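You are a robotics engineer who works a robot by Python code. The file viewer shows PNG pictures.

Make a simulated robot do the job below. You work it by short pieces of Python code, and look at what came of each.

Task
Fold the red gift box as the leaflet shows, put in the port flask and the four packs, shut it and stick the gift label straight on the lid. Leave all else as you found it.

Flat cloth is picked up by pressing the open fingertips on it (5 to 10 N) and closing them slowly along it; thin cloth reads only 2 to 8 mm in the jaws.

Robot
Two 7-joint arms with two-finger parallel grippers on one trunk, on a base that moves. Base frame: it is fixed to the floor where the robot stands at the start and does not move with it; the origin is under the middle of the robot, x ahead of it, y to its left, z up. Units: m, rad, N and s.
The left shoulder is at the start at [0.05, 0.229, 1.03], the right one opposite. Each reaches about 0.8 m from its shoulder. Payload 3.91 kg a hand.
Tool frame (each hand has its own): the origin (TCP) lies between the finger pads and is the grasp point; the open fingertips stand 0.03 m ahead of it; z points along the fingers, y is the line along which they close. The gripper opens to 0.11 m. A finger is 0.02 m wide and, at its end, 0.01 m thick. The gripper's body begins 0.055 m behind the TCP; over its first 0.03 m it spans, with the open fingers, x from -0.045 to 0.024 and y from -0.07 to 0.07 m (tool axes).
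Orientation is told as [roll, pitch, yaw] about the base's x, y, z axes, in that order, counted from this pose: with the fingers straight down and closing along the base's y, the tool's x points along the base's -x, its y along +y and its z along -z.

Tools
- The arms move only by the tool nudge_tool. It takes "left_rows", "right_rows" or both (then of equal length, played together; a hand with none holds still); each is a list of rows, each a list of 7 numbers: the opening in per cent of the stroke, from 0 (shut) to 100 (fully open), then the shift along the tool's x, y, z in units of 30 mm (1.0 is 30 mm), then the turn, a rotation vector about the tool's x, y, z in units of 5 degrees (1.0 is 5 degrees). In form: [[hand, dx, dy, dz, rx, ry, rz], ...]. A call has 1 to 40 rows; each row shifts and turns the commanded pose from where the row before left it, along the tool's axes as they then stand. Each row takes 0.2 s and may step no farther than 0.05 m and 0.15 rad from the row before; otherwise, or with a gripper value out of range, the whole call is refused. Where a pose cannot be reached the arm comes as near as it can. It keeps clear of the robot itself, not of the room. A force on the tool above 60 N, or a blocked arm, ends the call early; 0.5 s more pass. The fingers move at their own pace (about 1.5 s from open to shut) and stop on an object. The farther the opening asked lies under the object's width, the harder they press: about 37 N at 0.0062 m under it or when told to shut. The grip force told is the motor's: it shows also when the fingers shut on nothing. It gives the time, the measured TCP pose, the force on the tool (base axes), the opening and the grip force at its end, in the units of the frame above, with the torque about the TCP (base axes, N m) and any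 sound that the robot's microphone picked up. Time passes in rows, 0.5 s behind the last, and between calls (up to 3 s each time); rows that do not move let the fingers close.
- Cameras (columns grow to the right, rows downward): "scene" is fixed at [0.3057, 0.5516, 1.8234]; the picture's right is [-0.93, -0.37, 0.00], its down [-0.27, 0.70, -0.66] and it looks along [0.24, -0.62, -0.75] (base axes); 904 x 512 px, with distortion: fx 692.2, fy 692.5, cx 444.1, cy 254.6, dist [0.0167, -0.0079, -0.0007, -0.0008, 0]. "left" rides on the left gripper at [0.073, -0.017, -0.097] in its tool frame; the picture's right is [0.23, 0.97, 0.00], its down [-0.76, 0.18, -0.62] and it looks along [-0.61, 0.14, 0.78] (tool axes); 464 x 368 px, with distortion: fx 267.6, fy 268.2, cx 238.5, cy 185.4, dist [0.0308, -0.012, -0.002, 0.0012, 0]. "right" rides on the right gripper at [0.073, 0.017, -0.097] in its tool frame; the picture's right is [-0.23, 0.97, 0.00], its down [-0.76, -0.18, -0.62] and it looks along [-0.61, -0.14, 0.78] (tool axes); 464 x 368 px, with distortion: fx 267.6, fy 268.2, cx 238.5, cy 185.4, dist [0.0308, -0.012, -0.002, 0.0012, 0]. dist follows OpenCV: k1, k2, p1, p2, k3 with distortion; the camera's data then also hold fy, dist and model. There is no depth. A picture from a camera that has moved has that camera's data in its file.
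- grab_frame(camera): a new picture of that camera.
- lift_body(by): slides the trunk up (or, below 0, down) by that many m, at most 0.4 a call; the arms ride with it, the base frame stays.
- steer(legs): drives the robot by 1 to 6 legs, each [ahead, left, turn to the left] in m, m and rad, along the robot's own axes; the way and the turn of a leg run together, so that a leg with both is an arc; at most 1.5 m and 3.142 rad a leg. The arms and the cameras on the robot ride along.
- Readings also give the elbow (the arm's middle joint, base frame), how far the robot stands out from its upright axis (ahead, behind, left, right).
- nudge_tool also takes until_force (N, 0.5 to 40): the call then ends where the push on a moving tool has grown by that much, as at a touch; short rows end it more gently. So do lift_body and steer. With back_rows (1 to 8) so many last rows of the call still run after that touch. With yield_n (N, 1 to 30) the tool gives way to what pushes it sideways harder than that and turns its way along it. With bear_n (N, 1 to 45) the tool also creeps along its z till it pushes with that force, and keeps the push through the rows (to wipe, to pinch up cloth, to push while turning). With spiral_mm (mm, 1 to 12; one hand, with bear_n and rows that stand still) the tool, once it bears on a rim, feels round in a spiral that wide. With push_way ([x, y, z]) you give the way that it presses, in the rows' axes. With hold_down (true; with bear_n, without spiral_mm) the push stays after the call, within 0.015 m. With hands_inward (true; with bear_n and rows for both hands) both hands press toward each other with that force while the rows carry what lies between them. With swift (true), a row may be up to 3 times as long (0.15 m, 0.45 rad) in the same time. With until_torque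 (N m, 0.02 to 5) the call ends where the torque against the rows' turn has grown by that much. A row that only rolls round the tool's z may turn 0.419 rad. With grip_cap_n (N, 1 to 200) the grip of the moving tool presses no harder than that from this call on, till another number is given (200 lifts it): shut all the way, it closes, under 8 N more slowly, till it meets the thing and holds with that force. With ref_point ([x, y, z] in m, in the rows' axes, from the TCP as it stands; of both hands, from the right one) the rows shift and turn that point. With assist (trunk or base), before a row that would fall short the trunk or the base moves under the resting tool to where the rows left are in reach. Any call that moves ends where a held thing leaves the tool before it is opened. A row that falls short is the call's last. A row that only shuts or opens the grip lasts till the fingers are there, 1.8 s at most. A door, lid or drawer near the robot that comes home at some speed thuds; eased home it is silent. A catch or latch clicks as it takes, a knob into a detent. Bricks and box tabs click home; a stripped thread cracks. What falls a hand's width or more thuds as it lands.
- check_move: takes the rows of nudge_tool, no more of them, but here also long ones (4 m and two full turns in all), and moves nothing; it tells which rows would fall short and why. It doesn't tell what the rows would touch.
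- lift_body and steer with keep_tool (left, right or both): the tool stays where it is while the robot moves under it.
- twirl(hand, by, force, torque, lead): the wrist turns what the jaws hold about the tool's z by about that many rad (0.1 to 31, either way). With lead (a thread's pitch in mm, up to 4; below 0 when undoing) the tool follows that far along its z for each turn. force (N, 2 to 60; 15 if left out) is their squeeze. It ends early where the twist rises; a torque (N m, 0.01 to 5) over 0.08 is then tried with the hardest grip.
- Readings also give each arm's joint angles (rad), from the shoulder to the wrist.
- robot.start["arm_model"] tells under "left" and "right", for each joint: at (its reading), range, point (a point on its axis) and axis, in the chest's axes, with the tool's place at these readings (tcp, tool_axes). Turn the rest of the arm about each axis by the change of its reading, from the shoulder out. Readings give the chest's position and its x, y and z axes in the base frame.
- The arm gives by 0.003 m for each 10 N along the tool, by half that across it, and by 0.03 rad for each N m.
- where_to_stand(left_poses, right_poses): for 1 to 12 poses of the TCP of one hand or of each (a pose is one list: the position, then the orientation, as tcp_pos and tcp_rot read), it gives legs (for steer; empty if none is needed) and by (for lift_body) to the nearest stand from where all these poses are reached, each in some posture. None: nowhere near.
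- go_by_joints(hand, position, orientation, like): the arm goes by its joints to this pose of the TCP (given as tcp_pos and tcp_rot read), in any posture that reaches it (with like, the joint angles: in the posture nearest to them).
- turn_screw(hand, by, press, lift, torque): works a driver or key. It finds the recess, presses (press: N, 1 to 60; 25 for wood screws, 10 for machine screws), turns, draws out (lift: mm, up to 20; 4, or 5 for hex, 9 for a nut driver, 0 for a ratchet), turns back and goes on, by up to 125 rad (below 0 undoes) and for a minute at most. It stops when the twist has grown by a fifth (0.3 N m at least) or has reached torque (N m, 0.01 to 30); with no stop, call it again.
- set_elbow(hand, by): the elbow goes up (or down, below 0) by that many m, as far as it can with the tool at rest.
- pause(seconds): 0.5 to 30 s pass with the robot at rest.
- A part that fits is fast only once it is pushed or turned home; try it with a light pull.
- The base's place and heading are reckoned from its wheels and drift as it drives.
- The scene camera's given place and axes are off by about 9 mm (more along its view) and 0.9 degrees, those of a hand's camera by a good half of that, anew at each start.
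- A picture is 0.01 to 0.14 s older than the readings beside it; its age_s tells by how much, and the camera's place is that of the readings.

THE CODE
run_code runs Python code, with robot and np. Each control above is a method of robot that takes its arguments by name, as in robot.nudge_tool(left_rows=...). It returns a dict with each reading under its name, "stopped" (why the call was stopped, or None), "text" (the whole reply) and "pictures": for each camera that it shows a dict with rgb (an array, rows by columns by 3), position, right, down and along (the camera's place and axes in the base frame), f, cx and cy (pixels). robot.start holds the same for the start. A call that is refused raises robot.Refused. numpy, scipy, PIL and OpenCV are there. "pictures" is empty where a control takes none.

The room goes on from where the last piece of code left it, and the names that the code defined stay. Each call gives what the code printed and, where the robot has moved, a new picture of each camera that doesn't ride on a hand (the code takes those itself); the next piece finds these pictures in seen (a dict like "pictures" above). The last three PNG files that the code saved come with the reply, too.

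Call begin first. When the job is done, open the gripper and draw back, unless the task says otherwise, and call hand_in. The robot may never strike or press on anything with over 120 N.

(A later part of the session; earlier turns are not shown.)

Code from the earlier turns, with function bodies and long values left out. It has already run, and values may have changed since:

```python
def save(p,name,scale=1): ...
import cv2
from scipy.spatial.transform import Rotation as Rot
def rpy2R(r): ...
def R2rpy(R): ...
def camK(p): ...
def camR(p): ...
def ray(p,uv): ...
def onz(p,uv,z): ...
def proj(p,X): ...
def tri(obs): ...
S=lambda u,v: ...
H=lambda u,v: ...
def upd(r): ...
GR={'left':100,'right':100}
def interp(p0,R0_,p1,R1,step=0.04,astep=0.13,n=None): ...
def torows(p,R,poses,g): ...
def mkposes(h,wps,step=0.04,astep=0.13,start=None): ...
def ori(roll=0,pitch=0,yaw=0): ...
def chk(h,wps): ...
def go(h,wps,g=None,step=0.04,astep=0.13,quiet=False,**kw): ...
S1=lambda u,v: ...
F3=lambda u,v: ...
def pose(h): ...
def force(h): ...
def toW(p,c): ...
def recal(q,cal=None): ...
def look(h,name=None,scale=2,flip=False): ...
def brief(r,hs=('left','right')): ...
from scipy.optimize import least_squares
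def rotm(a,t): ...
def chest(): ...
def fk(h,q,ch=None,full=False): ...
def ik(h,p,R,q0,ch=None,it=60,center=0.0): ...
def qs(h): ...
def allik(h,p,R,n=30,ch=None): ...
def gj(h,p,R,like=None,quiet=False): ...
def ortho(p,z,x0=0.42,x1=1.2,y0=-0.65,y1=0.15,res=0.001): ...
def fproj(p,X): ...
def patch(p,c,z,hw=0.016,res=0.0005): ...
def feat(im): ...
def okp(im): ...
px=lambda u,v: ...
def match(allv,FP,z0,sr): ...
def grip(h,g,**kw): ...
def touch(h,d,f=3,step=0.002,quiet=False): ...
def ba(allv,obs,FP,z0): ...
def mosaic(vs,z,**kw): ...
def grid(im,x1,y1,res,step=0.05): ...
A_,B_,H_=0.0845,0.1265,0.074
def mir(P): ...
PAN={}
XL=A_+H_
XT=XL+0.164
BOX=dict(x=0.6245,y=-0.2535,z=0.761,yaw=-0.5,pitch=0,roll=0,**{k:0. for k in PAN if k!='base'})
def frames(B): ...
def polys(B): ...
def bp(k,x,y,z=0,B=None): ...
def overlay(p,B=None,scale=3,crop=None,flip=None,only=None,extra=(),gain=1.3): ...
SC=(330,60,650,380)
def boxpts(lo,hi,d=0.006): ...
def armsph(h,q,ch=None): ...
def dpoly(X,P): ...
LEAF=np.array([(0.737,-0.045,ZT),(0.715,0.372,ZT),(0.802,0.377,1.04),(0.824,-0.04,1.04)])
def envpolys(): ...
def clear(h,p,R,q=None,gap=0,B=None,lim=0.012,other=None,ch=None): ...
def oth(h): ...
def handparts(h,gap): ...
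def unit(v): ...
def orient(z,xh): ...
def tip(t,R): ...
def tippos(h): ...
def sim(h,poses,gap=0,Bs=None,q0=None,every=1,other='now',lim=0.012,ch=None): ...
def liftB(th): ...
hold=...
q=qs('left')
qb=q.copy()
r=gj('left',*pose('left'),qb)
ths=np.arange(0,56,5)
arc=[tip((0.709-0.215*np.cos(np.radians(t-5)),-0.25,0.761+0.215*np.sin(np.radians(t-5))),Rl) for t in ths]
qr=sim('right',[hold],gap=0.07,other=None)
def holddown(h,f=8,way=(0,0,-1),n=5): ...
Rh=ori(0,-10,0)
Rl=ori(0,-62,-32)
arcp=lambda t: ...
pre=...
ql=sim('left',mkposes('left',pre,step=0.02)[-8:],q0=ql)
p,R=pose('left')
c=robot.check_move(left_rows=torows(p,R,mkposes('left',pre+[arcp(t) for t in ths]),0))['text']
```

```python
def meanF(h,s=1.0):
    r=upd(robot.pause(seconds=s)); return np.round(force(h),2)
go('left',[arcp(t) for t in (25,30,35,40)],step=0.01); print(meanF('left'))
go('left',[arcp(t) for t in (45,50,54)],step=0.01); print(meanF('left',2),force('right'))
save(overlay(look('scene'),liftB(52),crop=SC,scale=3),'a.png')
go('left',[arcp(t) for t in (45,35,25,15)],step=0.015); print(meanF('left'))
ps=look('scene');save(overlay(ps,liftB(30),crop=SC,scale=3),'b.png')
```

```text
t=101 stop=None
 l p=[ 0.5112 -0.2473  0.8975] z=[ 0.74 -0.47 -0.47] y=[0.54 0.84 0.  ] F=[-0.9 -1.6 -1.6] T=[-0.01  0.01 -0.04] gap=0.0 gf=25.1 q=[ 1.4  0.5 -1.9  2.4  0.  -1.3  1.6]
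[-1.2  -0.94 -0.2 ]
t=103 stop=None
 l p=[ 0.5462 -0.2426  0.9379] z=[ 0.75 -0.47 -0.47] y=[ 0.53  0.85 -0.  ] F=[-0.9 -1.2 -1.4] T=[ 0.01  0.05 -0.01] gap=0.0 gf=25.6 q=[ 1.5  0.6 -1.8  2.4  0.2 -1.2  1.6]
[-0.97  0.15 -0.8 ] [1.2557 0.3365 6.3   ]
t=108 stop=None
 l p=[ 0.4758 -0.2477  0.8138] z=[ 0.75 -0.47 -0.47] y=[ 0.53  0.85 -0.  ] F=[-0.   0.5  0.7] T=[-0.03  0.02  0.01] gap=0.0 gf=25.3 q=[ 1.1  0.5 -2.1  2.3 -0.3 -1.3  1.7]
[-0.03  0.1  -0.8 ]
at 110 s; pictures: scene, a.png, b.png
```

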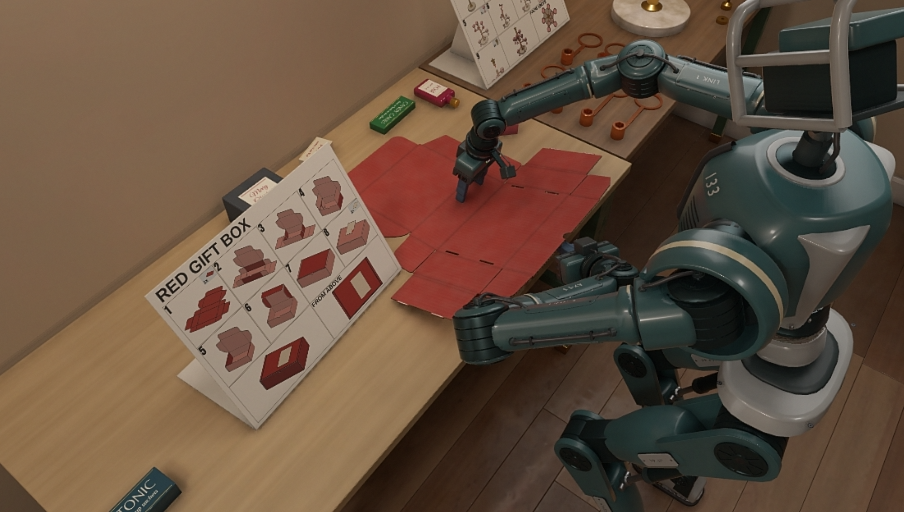

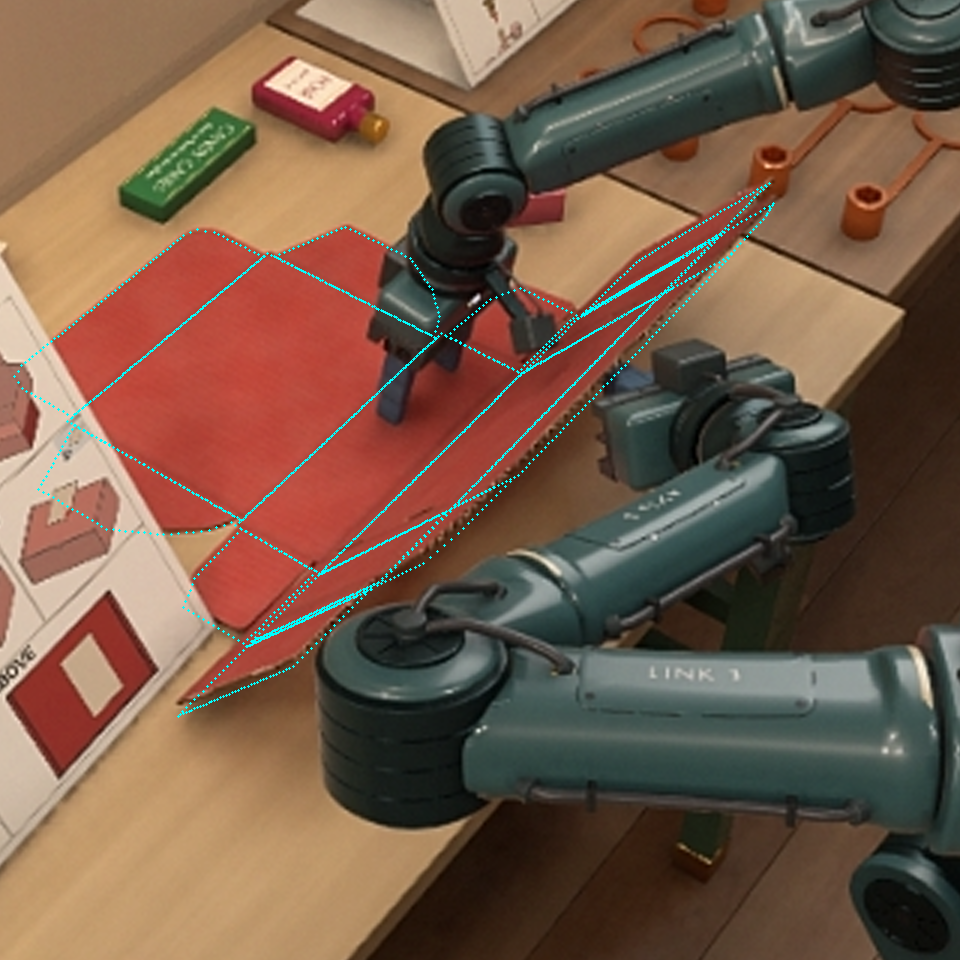

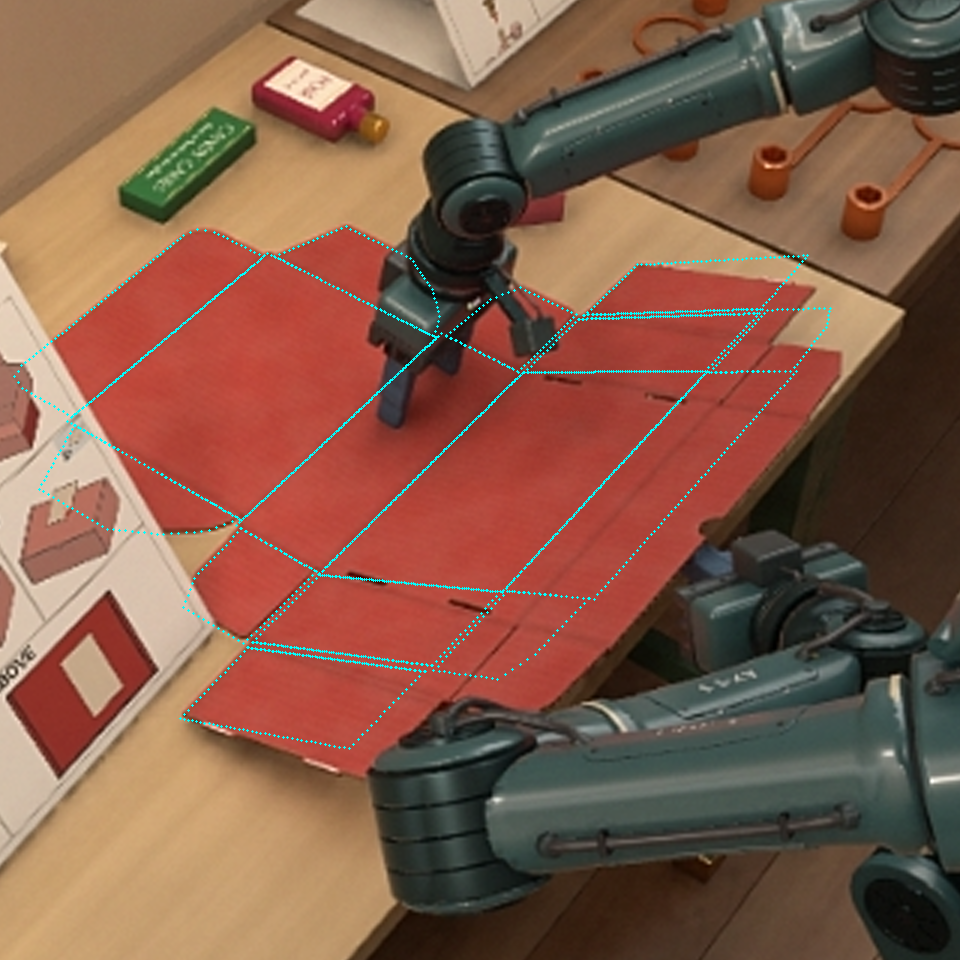

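```python
go('left',[arcp(5),tip((0.49,-0.25,0.728),Rl)],step=0.02)
Rh=ori(0,0,0)
go('right',[(pose('right')[0]+[0,0,0.06],None),tip((0.607,-0.315,0.86),Rh)],step=0.03)
ps=look('scene');save(overlay(ps,liftB(21),crop=SC,scale=3),'a.png')
def frontB(t): B=dict(BOX); B['front']=t; B['back']=18; return B
holdF=tip((0.607,-0.315,0.763),Rh); qr=sim('right',[holdF],gap=0.06)
def fa(t,r=0.05,off=0.012,y=-0.19):
    a=np.radians(t); d=np.array([-np.cos(a),0,np.sin(a)]); n=np.array([np.sin(a),0,np.cos(a)])
    return tip(np.array([0.540,y,0.761])+r*d-off*n,ori(0,-62+max(0,t-30)*0.15,-32))
TH=[0,15,30,45,60,75,90,105,120]
sim('left',[fa(t,off=0.028-0.016*min(t,40)/40) for t in TH],Bs=[frontB(t) for t in TH],other=('right',*holdF,qr,0.06))
```

```text
t=111 stop=None
 l p=[ 0.4668 -0.2367  0.74  ] z=[ 0.75 -0.47 -0.47] y=[0.53 0.85 0.  ] F=[ 0.4 -0.2  0.8] T=[ 0.02 -0.01 -0.01] gap=0.0 gf=24.9 q=[ 1.   0.5 -2.2  2.1 -0.5 -1.3  1.8]
t=113 stop=None
 r p=[ 0.6078 -0.3147  0.8887] z=[-0.  0. -1.] y=[0. 1. 0.] F=[-0.2  0.4 -0.1] T=[-0.03 -0.01  0.02] gap=0.0601 gf=0.0 q=[ 1.8  0.4 -2.   1.6  1.8 -1.2  1.2]
0 [ 0.607 -0.315  0.793]  j3 0.54 {'f+:base': 2, 'f+:table': 3, 'f-:base': 2, 'f-:table': 3}
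0 [ 0.468 -0.176  0.747]  j4 0.32 {'f+:front': 0, 'f-:front': 3}
1 [ 0.464 -0.176  0.767]  j4 0.25 {'f+:front': 1, 'f-:front': 5}
2 [ 0.466 -0.176  0.786]  j4 0.19 {'f+:front': 2, 'f-:front': 6}
3 [ 0.474 -0.176  0.803]  j4 0.15 {'f+:front': 0, 'f-:front': 3}
4 [ 0.483 -0.177  0.814]  j4 0.13 {'f+:front': 0, 'f-:front': 4}
5 [ 0.495 -0.177  0.823]  j4 0.12 {'f+:front': 1, 'f-:front': 6}
6 [ 0.508 -0.177  0.829]  j4 0.14 {'f+:front': 2, 'f-:front': 7}
7 [ 0.522 -0.178  0.831]  j4 0.17 {'f+:front': 4, 'f-:front': 9}
8 [ 0.536 -0.178  0.83 ]  j4 0.22 {'f+:front': 7, 'f-:front': 11}
at 113 s; pictures: scene, a.png
```

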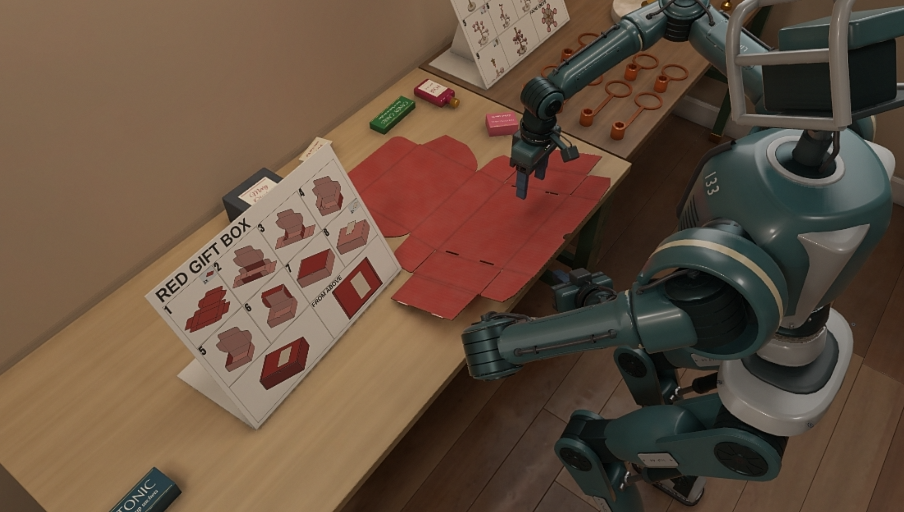

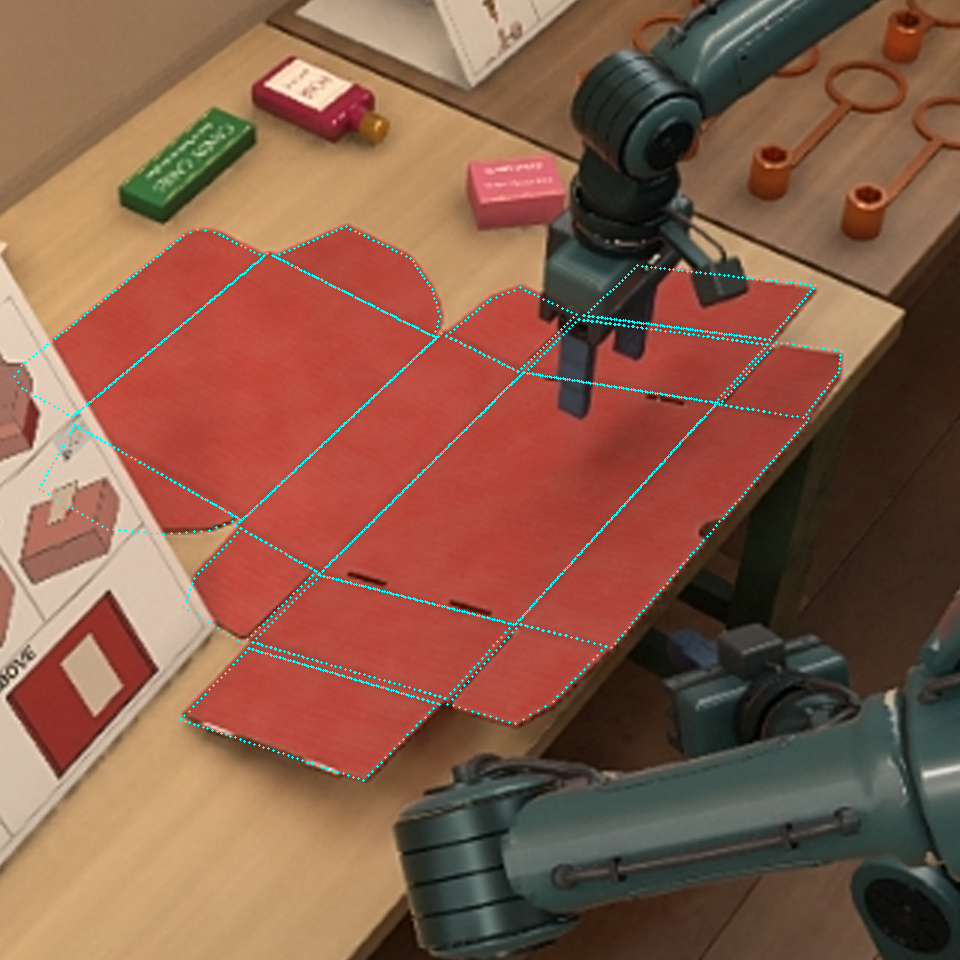

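```python
def inpoly(X,P):
    P=np.array(P); E=np.roll(P,-1,0)-P; D=X[:,None,:2]-P[None]
    c=E[None,:,0]*D[...,1]-E[None,:,1]*D[...,0]; return (c>=0).all(1)|(c<=0).all(1)
def push(h,k,B,xy,R,gap=0,side=-1,parts=('f+','f-'),tipoff=(0,0,0.03)):
    # hand pose whose fingers just touch panel k (side -1: from the outer face), tip over point xy of the flat panel
    Rp,tp=frames(B)[k]; p=tp+Rp@np.array([*xy,0])-R@np.array(tipoff)
    hp=handparts(h,gap); X=(np.concatenate([hp[a] for a in parts])@R.T+p-tp)@Rp
    m=inpoly(X,PAN[k][3]); zz=-side*X[m,2]
    return (p+Rp[:,2]*side*(zz.max()+0.001),R)
def withB(**k): B=dict(BOX); B.update(k); return B
go('right',[tip((0.614,-0.315,0.81),Rh),tip((0.609,-0.315,0.785),Rh),tip((0.607,-0.315,0.766),Rh)],step=0.008)
holddown('right',14)
BOX['back']=18
def fa(t): return push('left','front',withB(front=t),(-A_-0.05,0.055),ori(0,-62+max(0,t-30)*0.12,-32))
go('left',[tip((0.49,-0.20,0.728),Rl)])
go('left',[fa(t) for t in range(0,106,7)],step=0.01); print(meanF('left'),force('right'))
save(overlay(look('scene'),withB(front=105),crop=SC,scale=3),'a.png')
go('left',[fa(t) for t in (90,75,60)],step=0.01)
ps=look('scene');save(overlay(ps,withB(front=80),crop=SC,scale=3),'b.png'); pl=look('left'); save(overlay(pl,withB(front=80),scale=2),'l.png')
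```

```text
t=116 stop=None
 r p=[ 0.6068 -0.315   0.7934] z=[-0.01  0.   -1.  ] y=[0. 1. 0.] F=[ 0.2 -0.4  2.3] T=[-0.03 -0.04 -0.06] gap=0.0601 gf=0.0 q=[ 1.6  0.3 -2.1  1.5  1.7 -1.1  1.2]
t=117 stop=None
 r p=[ 0.6067 -0.3149  0.7933] z=[-0. -0. -1.] y=[-0.  1.  0.] F=[-3.2 -3.2 12.7] T=[-0.02  0.04 -0.01] gap=0.0601 gf=0.0 q=[ 1.6  0.3 -2.1  1.5  1.7 -1.1  1.2]
t=118 stop=None
 l p=[ 0.4682 -0.1845  0.7409] z=[ 0.75 -0.46 -0.47] y=[0.53 0.85 0.  ] F=[-1.1 -0.3 -0.7] T=[ 0.03 -0.01  0.03] gap=0.0 gf=24.9 q=[ 1.   0.7 -2.2  2.2 -0.6 -1.2  1.8]
t=122 stop=None
 l p=[ 0.5209 -0.1844  0.8311] z=[ 0.67 -0.44 -0.6 ] y=[ 0.54  0.84 -0.01] F=[-3.7  0.3 -1.7] T=[0.02 0.08 0.  ] gap=0.0 gf=24.9 q=[ 1.4  0.7 -2.1  2.3 -0.  -1.   1.6]
[-3.68  0.98 -2.6 ] [ 1.5025 -1.3574 13.9   ]
t=124 stop=None
 l p=[ 0.4848 -0.1834  0.8136] z=[ 0.72 -0.45 -0.53] y=[0.53 0.85 0.  ] F=[-0.4  0.9  0.7] T=[-0.   -0.02  0.01] gap=0.0 gf=25.7 q=[ 1.2  0.7 -2.1  2.4 -0.3 -1.2  1.7]
at 124 s; pictures: scene, a.png, b.png, l.png
```

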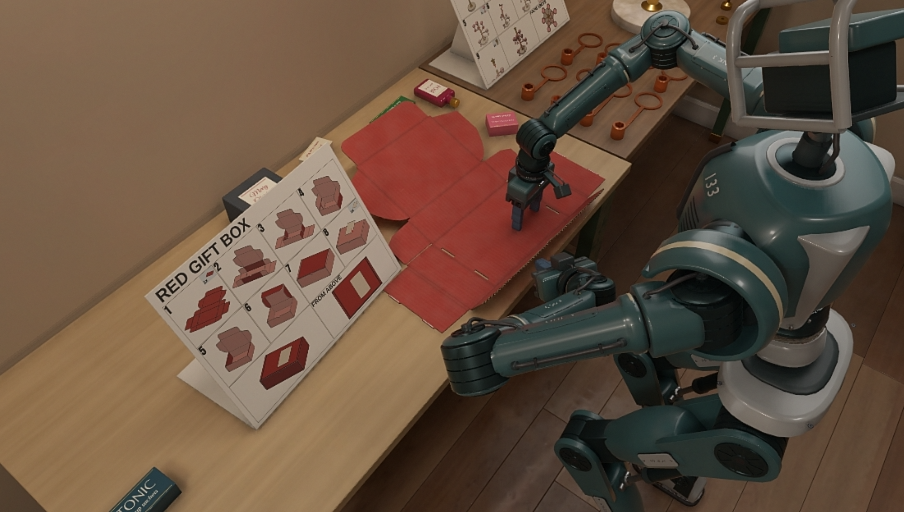

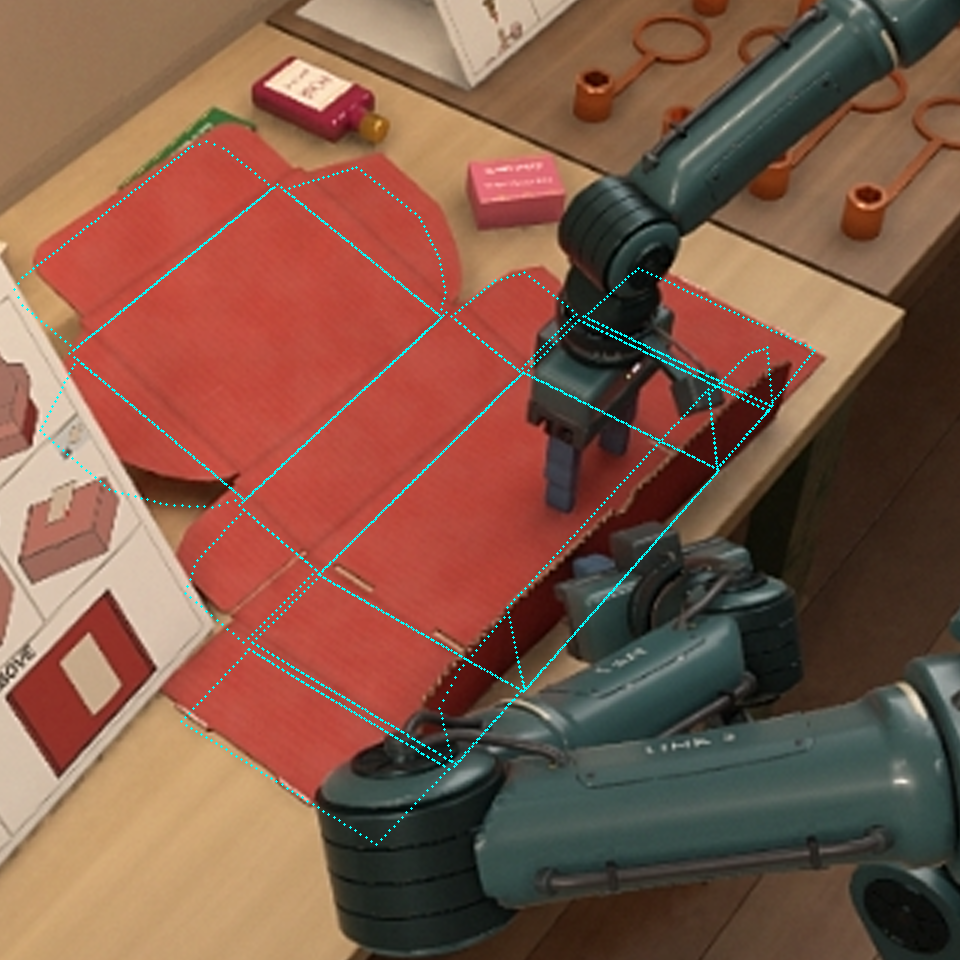

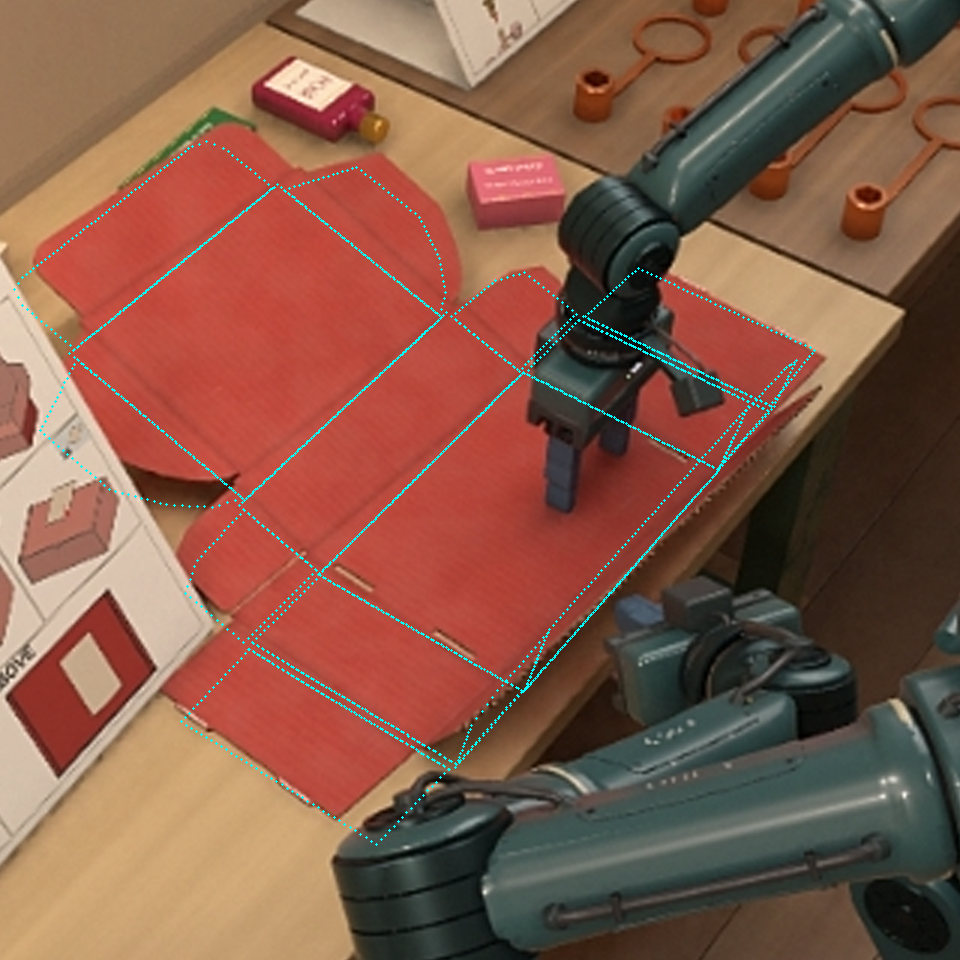

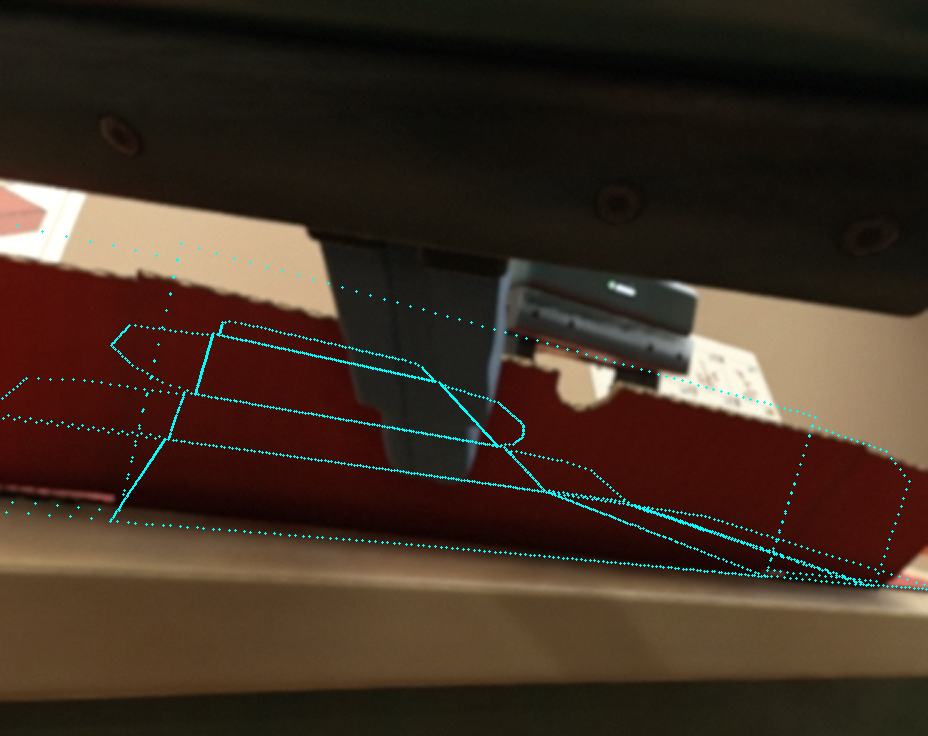

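```python
def fitB(params,obs,B=None,prior=1e-3):
    B=dict(B or BOX); sc=np.array([0.001 if k in 'xyz' else 1 for k in params]); x0=np.array([B[k] for k in params])
    def res(d):
        C=dict(B); C.update(zip(params,x0+d*sc)); T=frames(C)
        return np.concatenate([fproj(p,T[k][1]+T[k][0]@np.array([*xy,0]))[0]-np.array(uv) for p,k,xy,uv in obs]+[d*prior])
    s=least_squares(res,np.zeros(len(params)),loss='soft_l1'); B.update(zip(params,map(float,x0+s.x*sc)))
    print({k:round(B[k],4 if k in 'xyz' else 1) for k in params},'res',np.round(res(s.x)[:2*len(obs)],1))
    return B
S3=lambda u,v,c=SC,s=3:(c[0]+(u+.5)/s-.5,c[1]+(v+.5)/s-.5)
F2=lambda u,v:(463-(u-.5)/2,367-(v-.5)/2)
WO=B_+0.154
BOX=fitB(['x','y','yaw','back','lid','front'],[(ps,'inL',(-0.0785,WO),S3(342,815)),(ps,'inL',(0.0785,WO),S3(160,692)),(ps,'inR',(-0.0785,-WO),S3(825,356)),(ps,'lid',(XT,-0.1185),S3(300,168)),(ps,'dR',(XL+0.134,-0.182),S3(381,155)),(ps,'lid',(XL,0.1185),S3(240,473)),(ps,'eFR',(-A_-0.055,-0.205),S3(822,385)),(pl,'front',(-A_-0.073,0),F2(586,377)),(pl,'front',(-A_-0.073,0.125),F2(140,272))],withB(front=75))
save(overlay(ps,crop=SC,scale=3),'b.png'); print(polys(BOX)['inL'])
```

```text
{'x': 0.6343, 'y': -0.2564, 'yaw': -4.9, 'back': 22.0, 'lid': -6.2, 'front': 58.6} res [-2.9  2.  -2.  -0.9  0.1  0.9 -0.6  0.  -0.4 -0.4 -0.4 -0.3 -0.5  0.5 -2.1 -0.1 -0.2  1.2]
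[[ 0.5712 -0.0432  0.761 ]
 [ 0.7327 -0.057   0.761 ]
 [ 0.7364  0.0164  0.761 ]
 [ 0.58    0.0298  0.761 ]]
at 124 s; pictures: b.png
```

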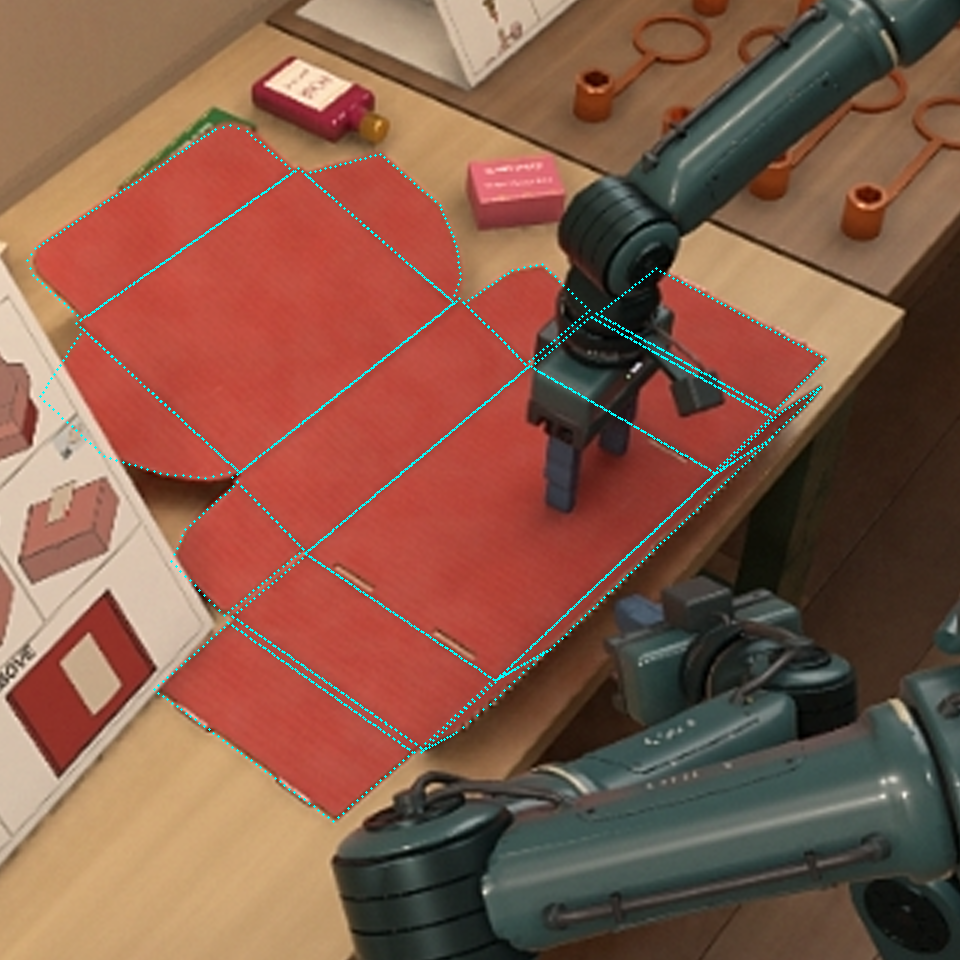

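```python
def Rz(a): return Rot.from_euler('z',a,degrees=True).as_matrix()
def drag(h,dx,dy,dyaw,f=12,step=0.006):
    p,R=pose(h); rows=torows(p,R,interp(p,R,p+[dx,dy,0],Rz(dyaw)@R,step,0.03),GR[h])
    r=upd(robot.nudge_tool(**{h+'_rows':rows},bear_n=f,push_way=[float(x) for x in R.T@np.array([0,0,-1.])])); brief(r,[h])
    c=np.array([BOX['x'],BOX['y'],0])-[p[0],p[1],0]; c=Rz(dyaw)@c+[p[0]+dx,p[1]+dy,0]; BOX.update(x=c[0],y=c[1],yaw=BOX['yaw']+dyaw)
go('left',[(pose('left')[0]+[-0.025,0,-0.01],None)],step=0.02)
drag('right',-0.012,0,4.9)
ps=look('scene'); save(overlay(ps,crop=SC,scale=3),'b.png'); print(BOX)
```

```text
t=125 stop=None
 l p=[ 0.46   -0.1844  0.802 ] z=[ 0.72 -0.45 -0.53] y=[0.53 0.85 0.  ] F=[ 0.4 -0.2  0. ] T=[0.02 0.01 0.02] gap=0.0 gf=25.3 q=[ 1.2  0.7 -2.2  2.4 -0.4 -1.2  1.7]
t=126 stop=None
 r p=[ 0.5974 -0.3154  0.7928] z=[ 0.01  0.   -1.  ] y=[-0.08  1.    0.  ] F=[ 4.3  1.1 10.4] T=[-0.08 -0.02 -0.07] gap=0.0598 gf=0.0 q=[ 1.6  0.3 -2.1  1.6  1.6 -1.1  1.1]
{'x': np.float64(0.6171728310305064), 'y': np.float64(-0.2544540872610447), 'z': 0.761, 'yaw': 0.011507419479039882, 'pitch': 0, 'roll': 0, 'front': 58.62960966522641, 'back': 22.029358610740143, 'lid': -6.232455171428596, 'tuck': 0.0, 'eFL': 0.0, 'eBL': 0.0, 'outL': 0.0, 'spL': 0.0, 'inL': 0.0, 'dL': 0.0, 'eFR': 0.0, 'eBR': 0.0, 'outR': 0.0, 'spR': 0.0, 'inR': 0.0, 'dR': 0.0}
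at 126 s; pictures: scene, b.png
```

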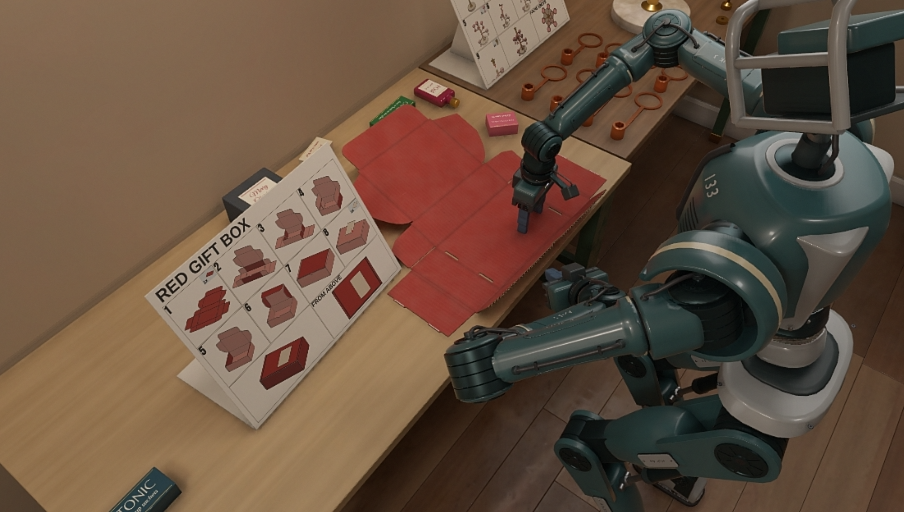

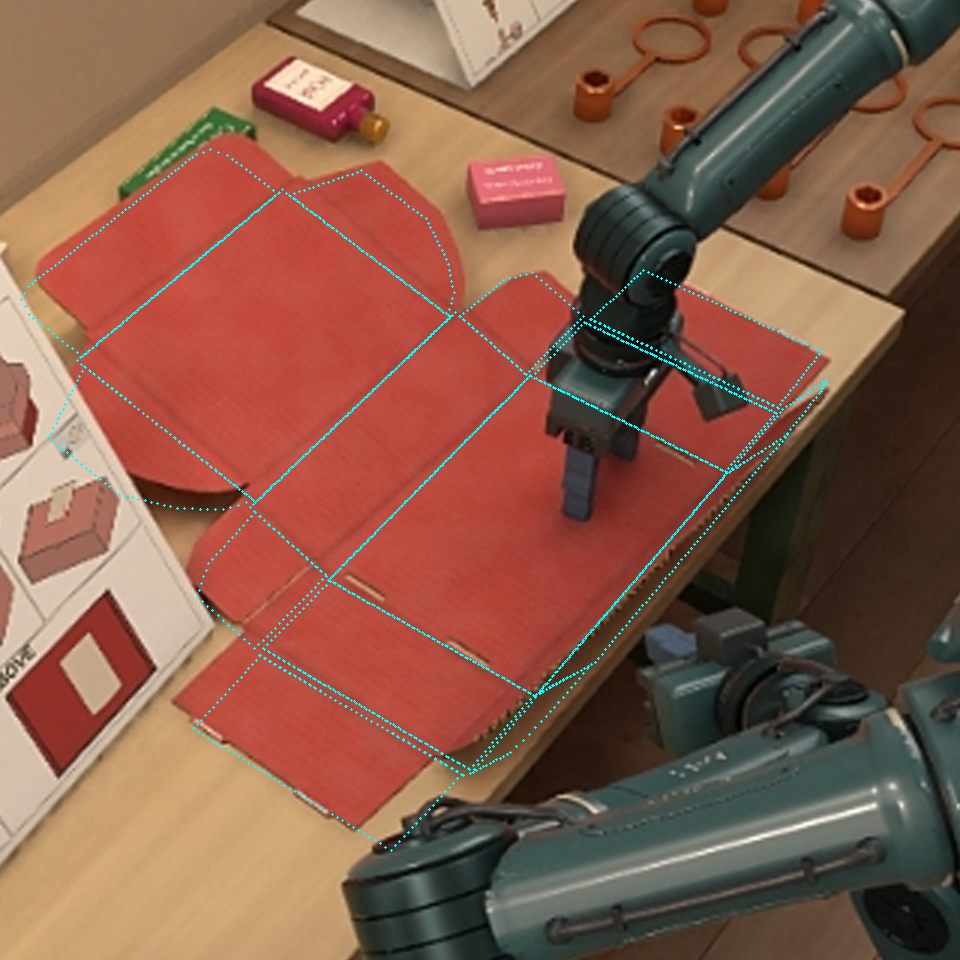

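```python
def redmask(p):
    im=cv2.GaussianBlur(p['rgb'].astype(np.float32),(0,0),0.6)+4; r,g,b=im[...,0],im[...,1],im[...,2]
    m=np.clip((r/g-1.45)/(2.15-1.45),0,1)
    bad=(r<1.12*np.maximum(g,b))|((b>g*1.18)&(r>g*1.5))
    if p['cam']=='scene':
        mk=np.zeros(r.shape,np.uint8); cv2.fillPoly(mk,[np.round(fproj(p,LEAF)).astype(np.int32)],1); bad|=mk>0
        bad[:150,520:]=True
    bad=cv2.dilate(bad.astype(np.uint8),np.ones((5,5)))>0
    return m,~bad
def render(p,B):
    h,w=p['rgb'].shape[:2]; im=np.zeros((h*2,w*2),np.uint8)
    for P in polys(B).values():
        Q=np.concatenate([np.linspace(a,b,4,endpoint=False) for a,b in zip(P,np.roll(P,-1,0))])
        Xc=(Q-p['position'])@camR(p).T; Xc[:,2]=np.maximum(Xc[:,2],0.02)
        x=Xc[:,0]/Xc[:,2];y=Xc[:,1]/Xc[:,2]; r2=np.minimum(x*x+y*y,1.5); f=1+p['dist'][0]*r2+p['dist'][1]*r2*r2
        uv=np.c_[x*f*p['f']+p['cx'],y*f*p['fy']+p['cy']]
        cv2.fillPoly(im,[np.round((uv*2+0.5)*16).astype(np.int32)],255,cv2.LINE_8,4)
    return cv2.resize(im.astype(np.float32)/255,(w,h),interpolation=cv2.INTER_AREA)
def fitS(params,pics,B=None,sig=(4,2,1)):
    B=dict(B or BOX); sc=np.array([0.001 if k in 'xyz' else (0.4 if k in('yaw','pitch','roll') else 1.5) for k in params]); M=[redmask(p) for p in pics]
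    for s in sig:
        def res(B): return np.concatenate([cv2.GaussianBlur((render(p,B)-m)*v,(0,0),s)[::2,::2].ravel() for p,(m,v) in zip(pics,M)])
        for it in range(5):
            r0=res(B); J=np.array([(res({**B,k:B[k]+c})-res({**B,k:B[k]-c}))/2 for k,c in zip(params,sc)]).T
            H=J.T@J; d=-np.linalg.solve(H+np.eye(len(params))*0.02,J.T@r0); d=np.clip(d,-6,6)
            for k,c,e in zip(params,sc,d): B[k]=float(B[k]+c*e)
            if np.abs(d).max()<0.15: break
    print({k:round(B[k],4 if k in 'xyz' else 1) for k in params},'info',np.round(np.sqrt(np.diag(H)),1))
    return B
go('right',[(pose('right')[0]+[0,0,0.006],None)],step=0.006)
grip('right',100)
go('right',[tip((0.612,-0.30,0.768),ori(0,0,-4))],step=0.01)
holddown('right',22)
ps=look('scene'); BOX=fitS(['x','y','yaw','back','lid','front'],[ps]); save(overlay(ps,crop=SC,scale=3),'b.png')
def fa(t,y=0.025): return push('left','front',withB(front=t),(-A_-0.055,y),ori(0,-62+max(0,t-30)*0.08,-32))
TH=[55,75,90,105,120]; sim('left',[fa(t) for t in TH],Bs=[withB(front=t) for t in TH])
```

```text
t=127 stop=None
 r p=[ 0.5962 -0.3149  0.7926] z=[ 0.  0. -1.] y=[-0.09  1.    0.  ] F=[ 0.7 -0.6  0.7] T=[-0.07 -0.01  0.02] gap=0.0602 gf=0.1 q=[ 1.6  0.3 -2.1  1.6  1.6 -1.1  1.1]
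t=129 stop=None
 r p=[ 0.6117 -0.3031  0.7997] z=[-0. -0. -1.] y=[ 0.07  1.   -0.  ] F=[-1.2  0.1 -0.8] T=[ 0.04 -0.01 -0.01] gap=0.1097 gf=0.1 q=[ 1.6  0.3 -2.1  1.5  1.7 -1.1  1.3]
t=130 stop=None
 r p=[ 0.612  -0.302   0.7934] z=[ 0. -0. -1.] y=[ 0.07  1.   -0.  ] F=[-4.7 -5.4 21.8] T=[-0.03  0.13  0.05] gap=0.1094 gf=0.0 q=[ 1.6  0.3 -2.1  1.5  1.7 -1.1  1.2]
{'x': 0.6243, 'y': -0.2599, 'yaw': -3.6, 'back': 12.6, 'lid': 5.9, 'front': 59.6} info [2.5 1.8 3.4 4.3 3.  3. ]
0 [ 0.477 -0.213  0.813]  j4 0.17 {'f+:front': 1, 'f-:front': 5}
1 [ 0.494 -0.215  0.827]  j4 0.17 {'f+:front': 1, 'f-:front': 6}
2 [ 0.51  -0.216  0.832]  j4 0.19 {'f+:front': 1, 'f-:front': 6, 'other': 50}
3 [ 0.527 -0.217  0.833]  j4 0.23 {'f+:front': 1, 'f-:front': 6, 'other': 43}
4 [ 0.543 -0.218  0.829]  j4 0.29 {'f+:front': 1, 'f-:front': 5, 'other': 30}
at 130 s; pictures: scene, b.png
```

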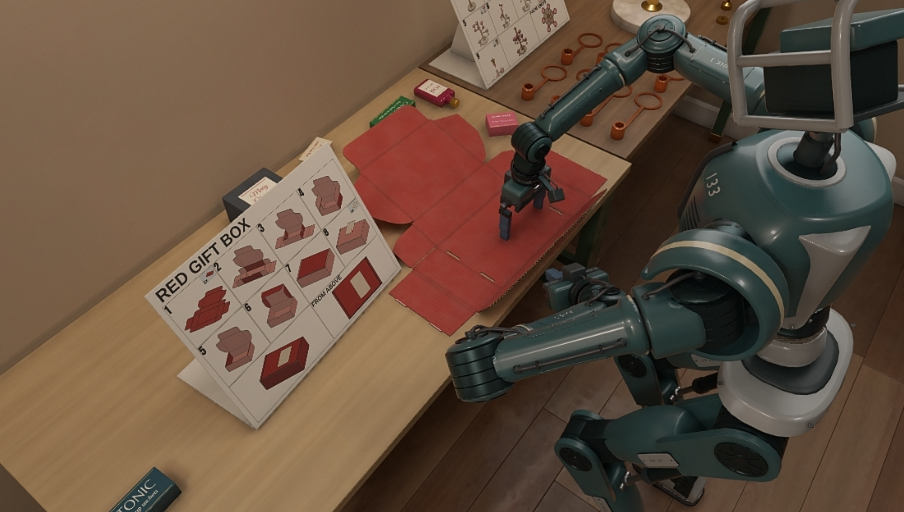

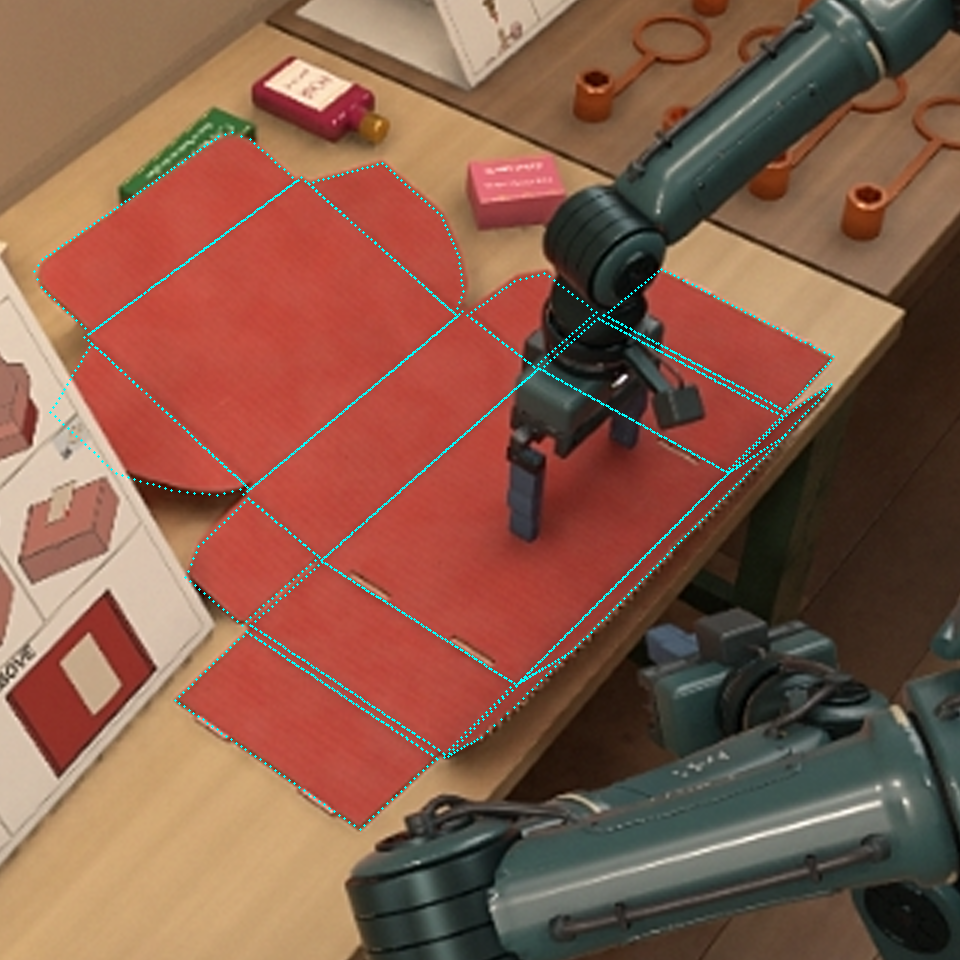

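```python
go('left',[fa(t,0.015) for t in [45,55,65,75,85,95,105,112,120]],step=0.008); print(meanF('left'),force('right'))
save(overlay(look('scene'),withB(front=120),crop=SC,scale=3),'a.png')
go('left',[fa(t,0.015) for t in (105,90,75,60)],step=0.01)
ps=look('scene'); pl=look('left'); BOX=fitS(['x','y','yaw','back','lid','front'],[ps,pl],withB(front=90))
save(overlay(ps,crop=SC,scale=3),'b.png'); save(overlay(pl,scale=2),'l.png')
```

```text
t=135 stop=None
 l p=[ 0.5412 -0.2265  0.8318] z=[ 0.7  -0.43 -0.57] y=[0.53 0.85 0.  ] F=[-5.5 -0.4 -1.7] T=[ 0.02  0.08 -0.01] gap=0.0 gf=25.3 q=[ 1.3  0.6 -2.   2.2  0.  -1.1  1.6]
[-3.9   1.03 -1.1 ] [-1.9351 -3.2102 22.6   ]
t=138 stop=None
 l p=[ 0.482  -0.2249  0.8136] z=[ 0.74 -0.45 -0.5 ] y=[0.52 0.85 0.  ] F=[-0.3  0.  -0.1] T=[-0.01 -0.04 -0.02] gap=0.0 gf=24.9 q=[ 1.2  0.6 -2.1  2.3 -0.3 -1.3  1.7]
{'x': 0.6239, 'y': -0.2608, 'yaw': -4.0, 'back': 11.1, 'lid': 7.4, 'front': 87.1} info [3.8 2.6 4.2 4.3 3.  3.3]
at 138 s; pictures: scene, a.png, b.png, l.png
```

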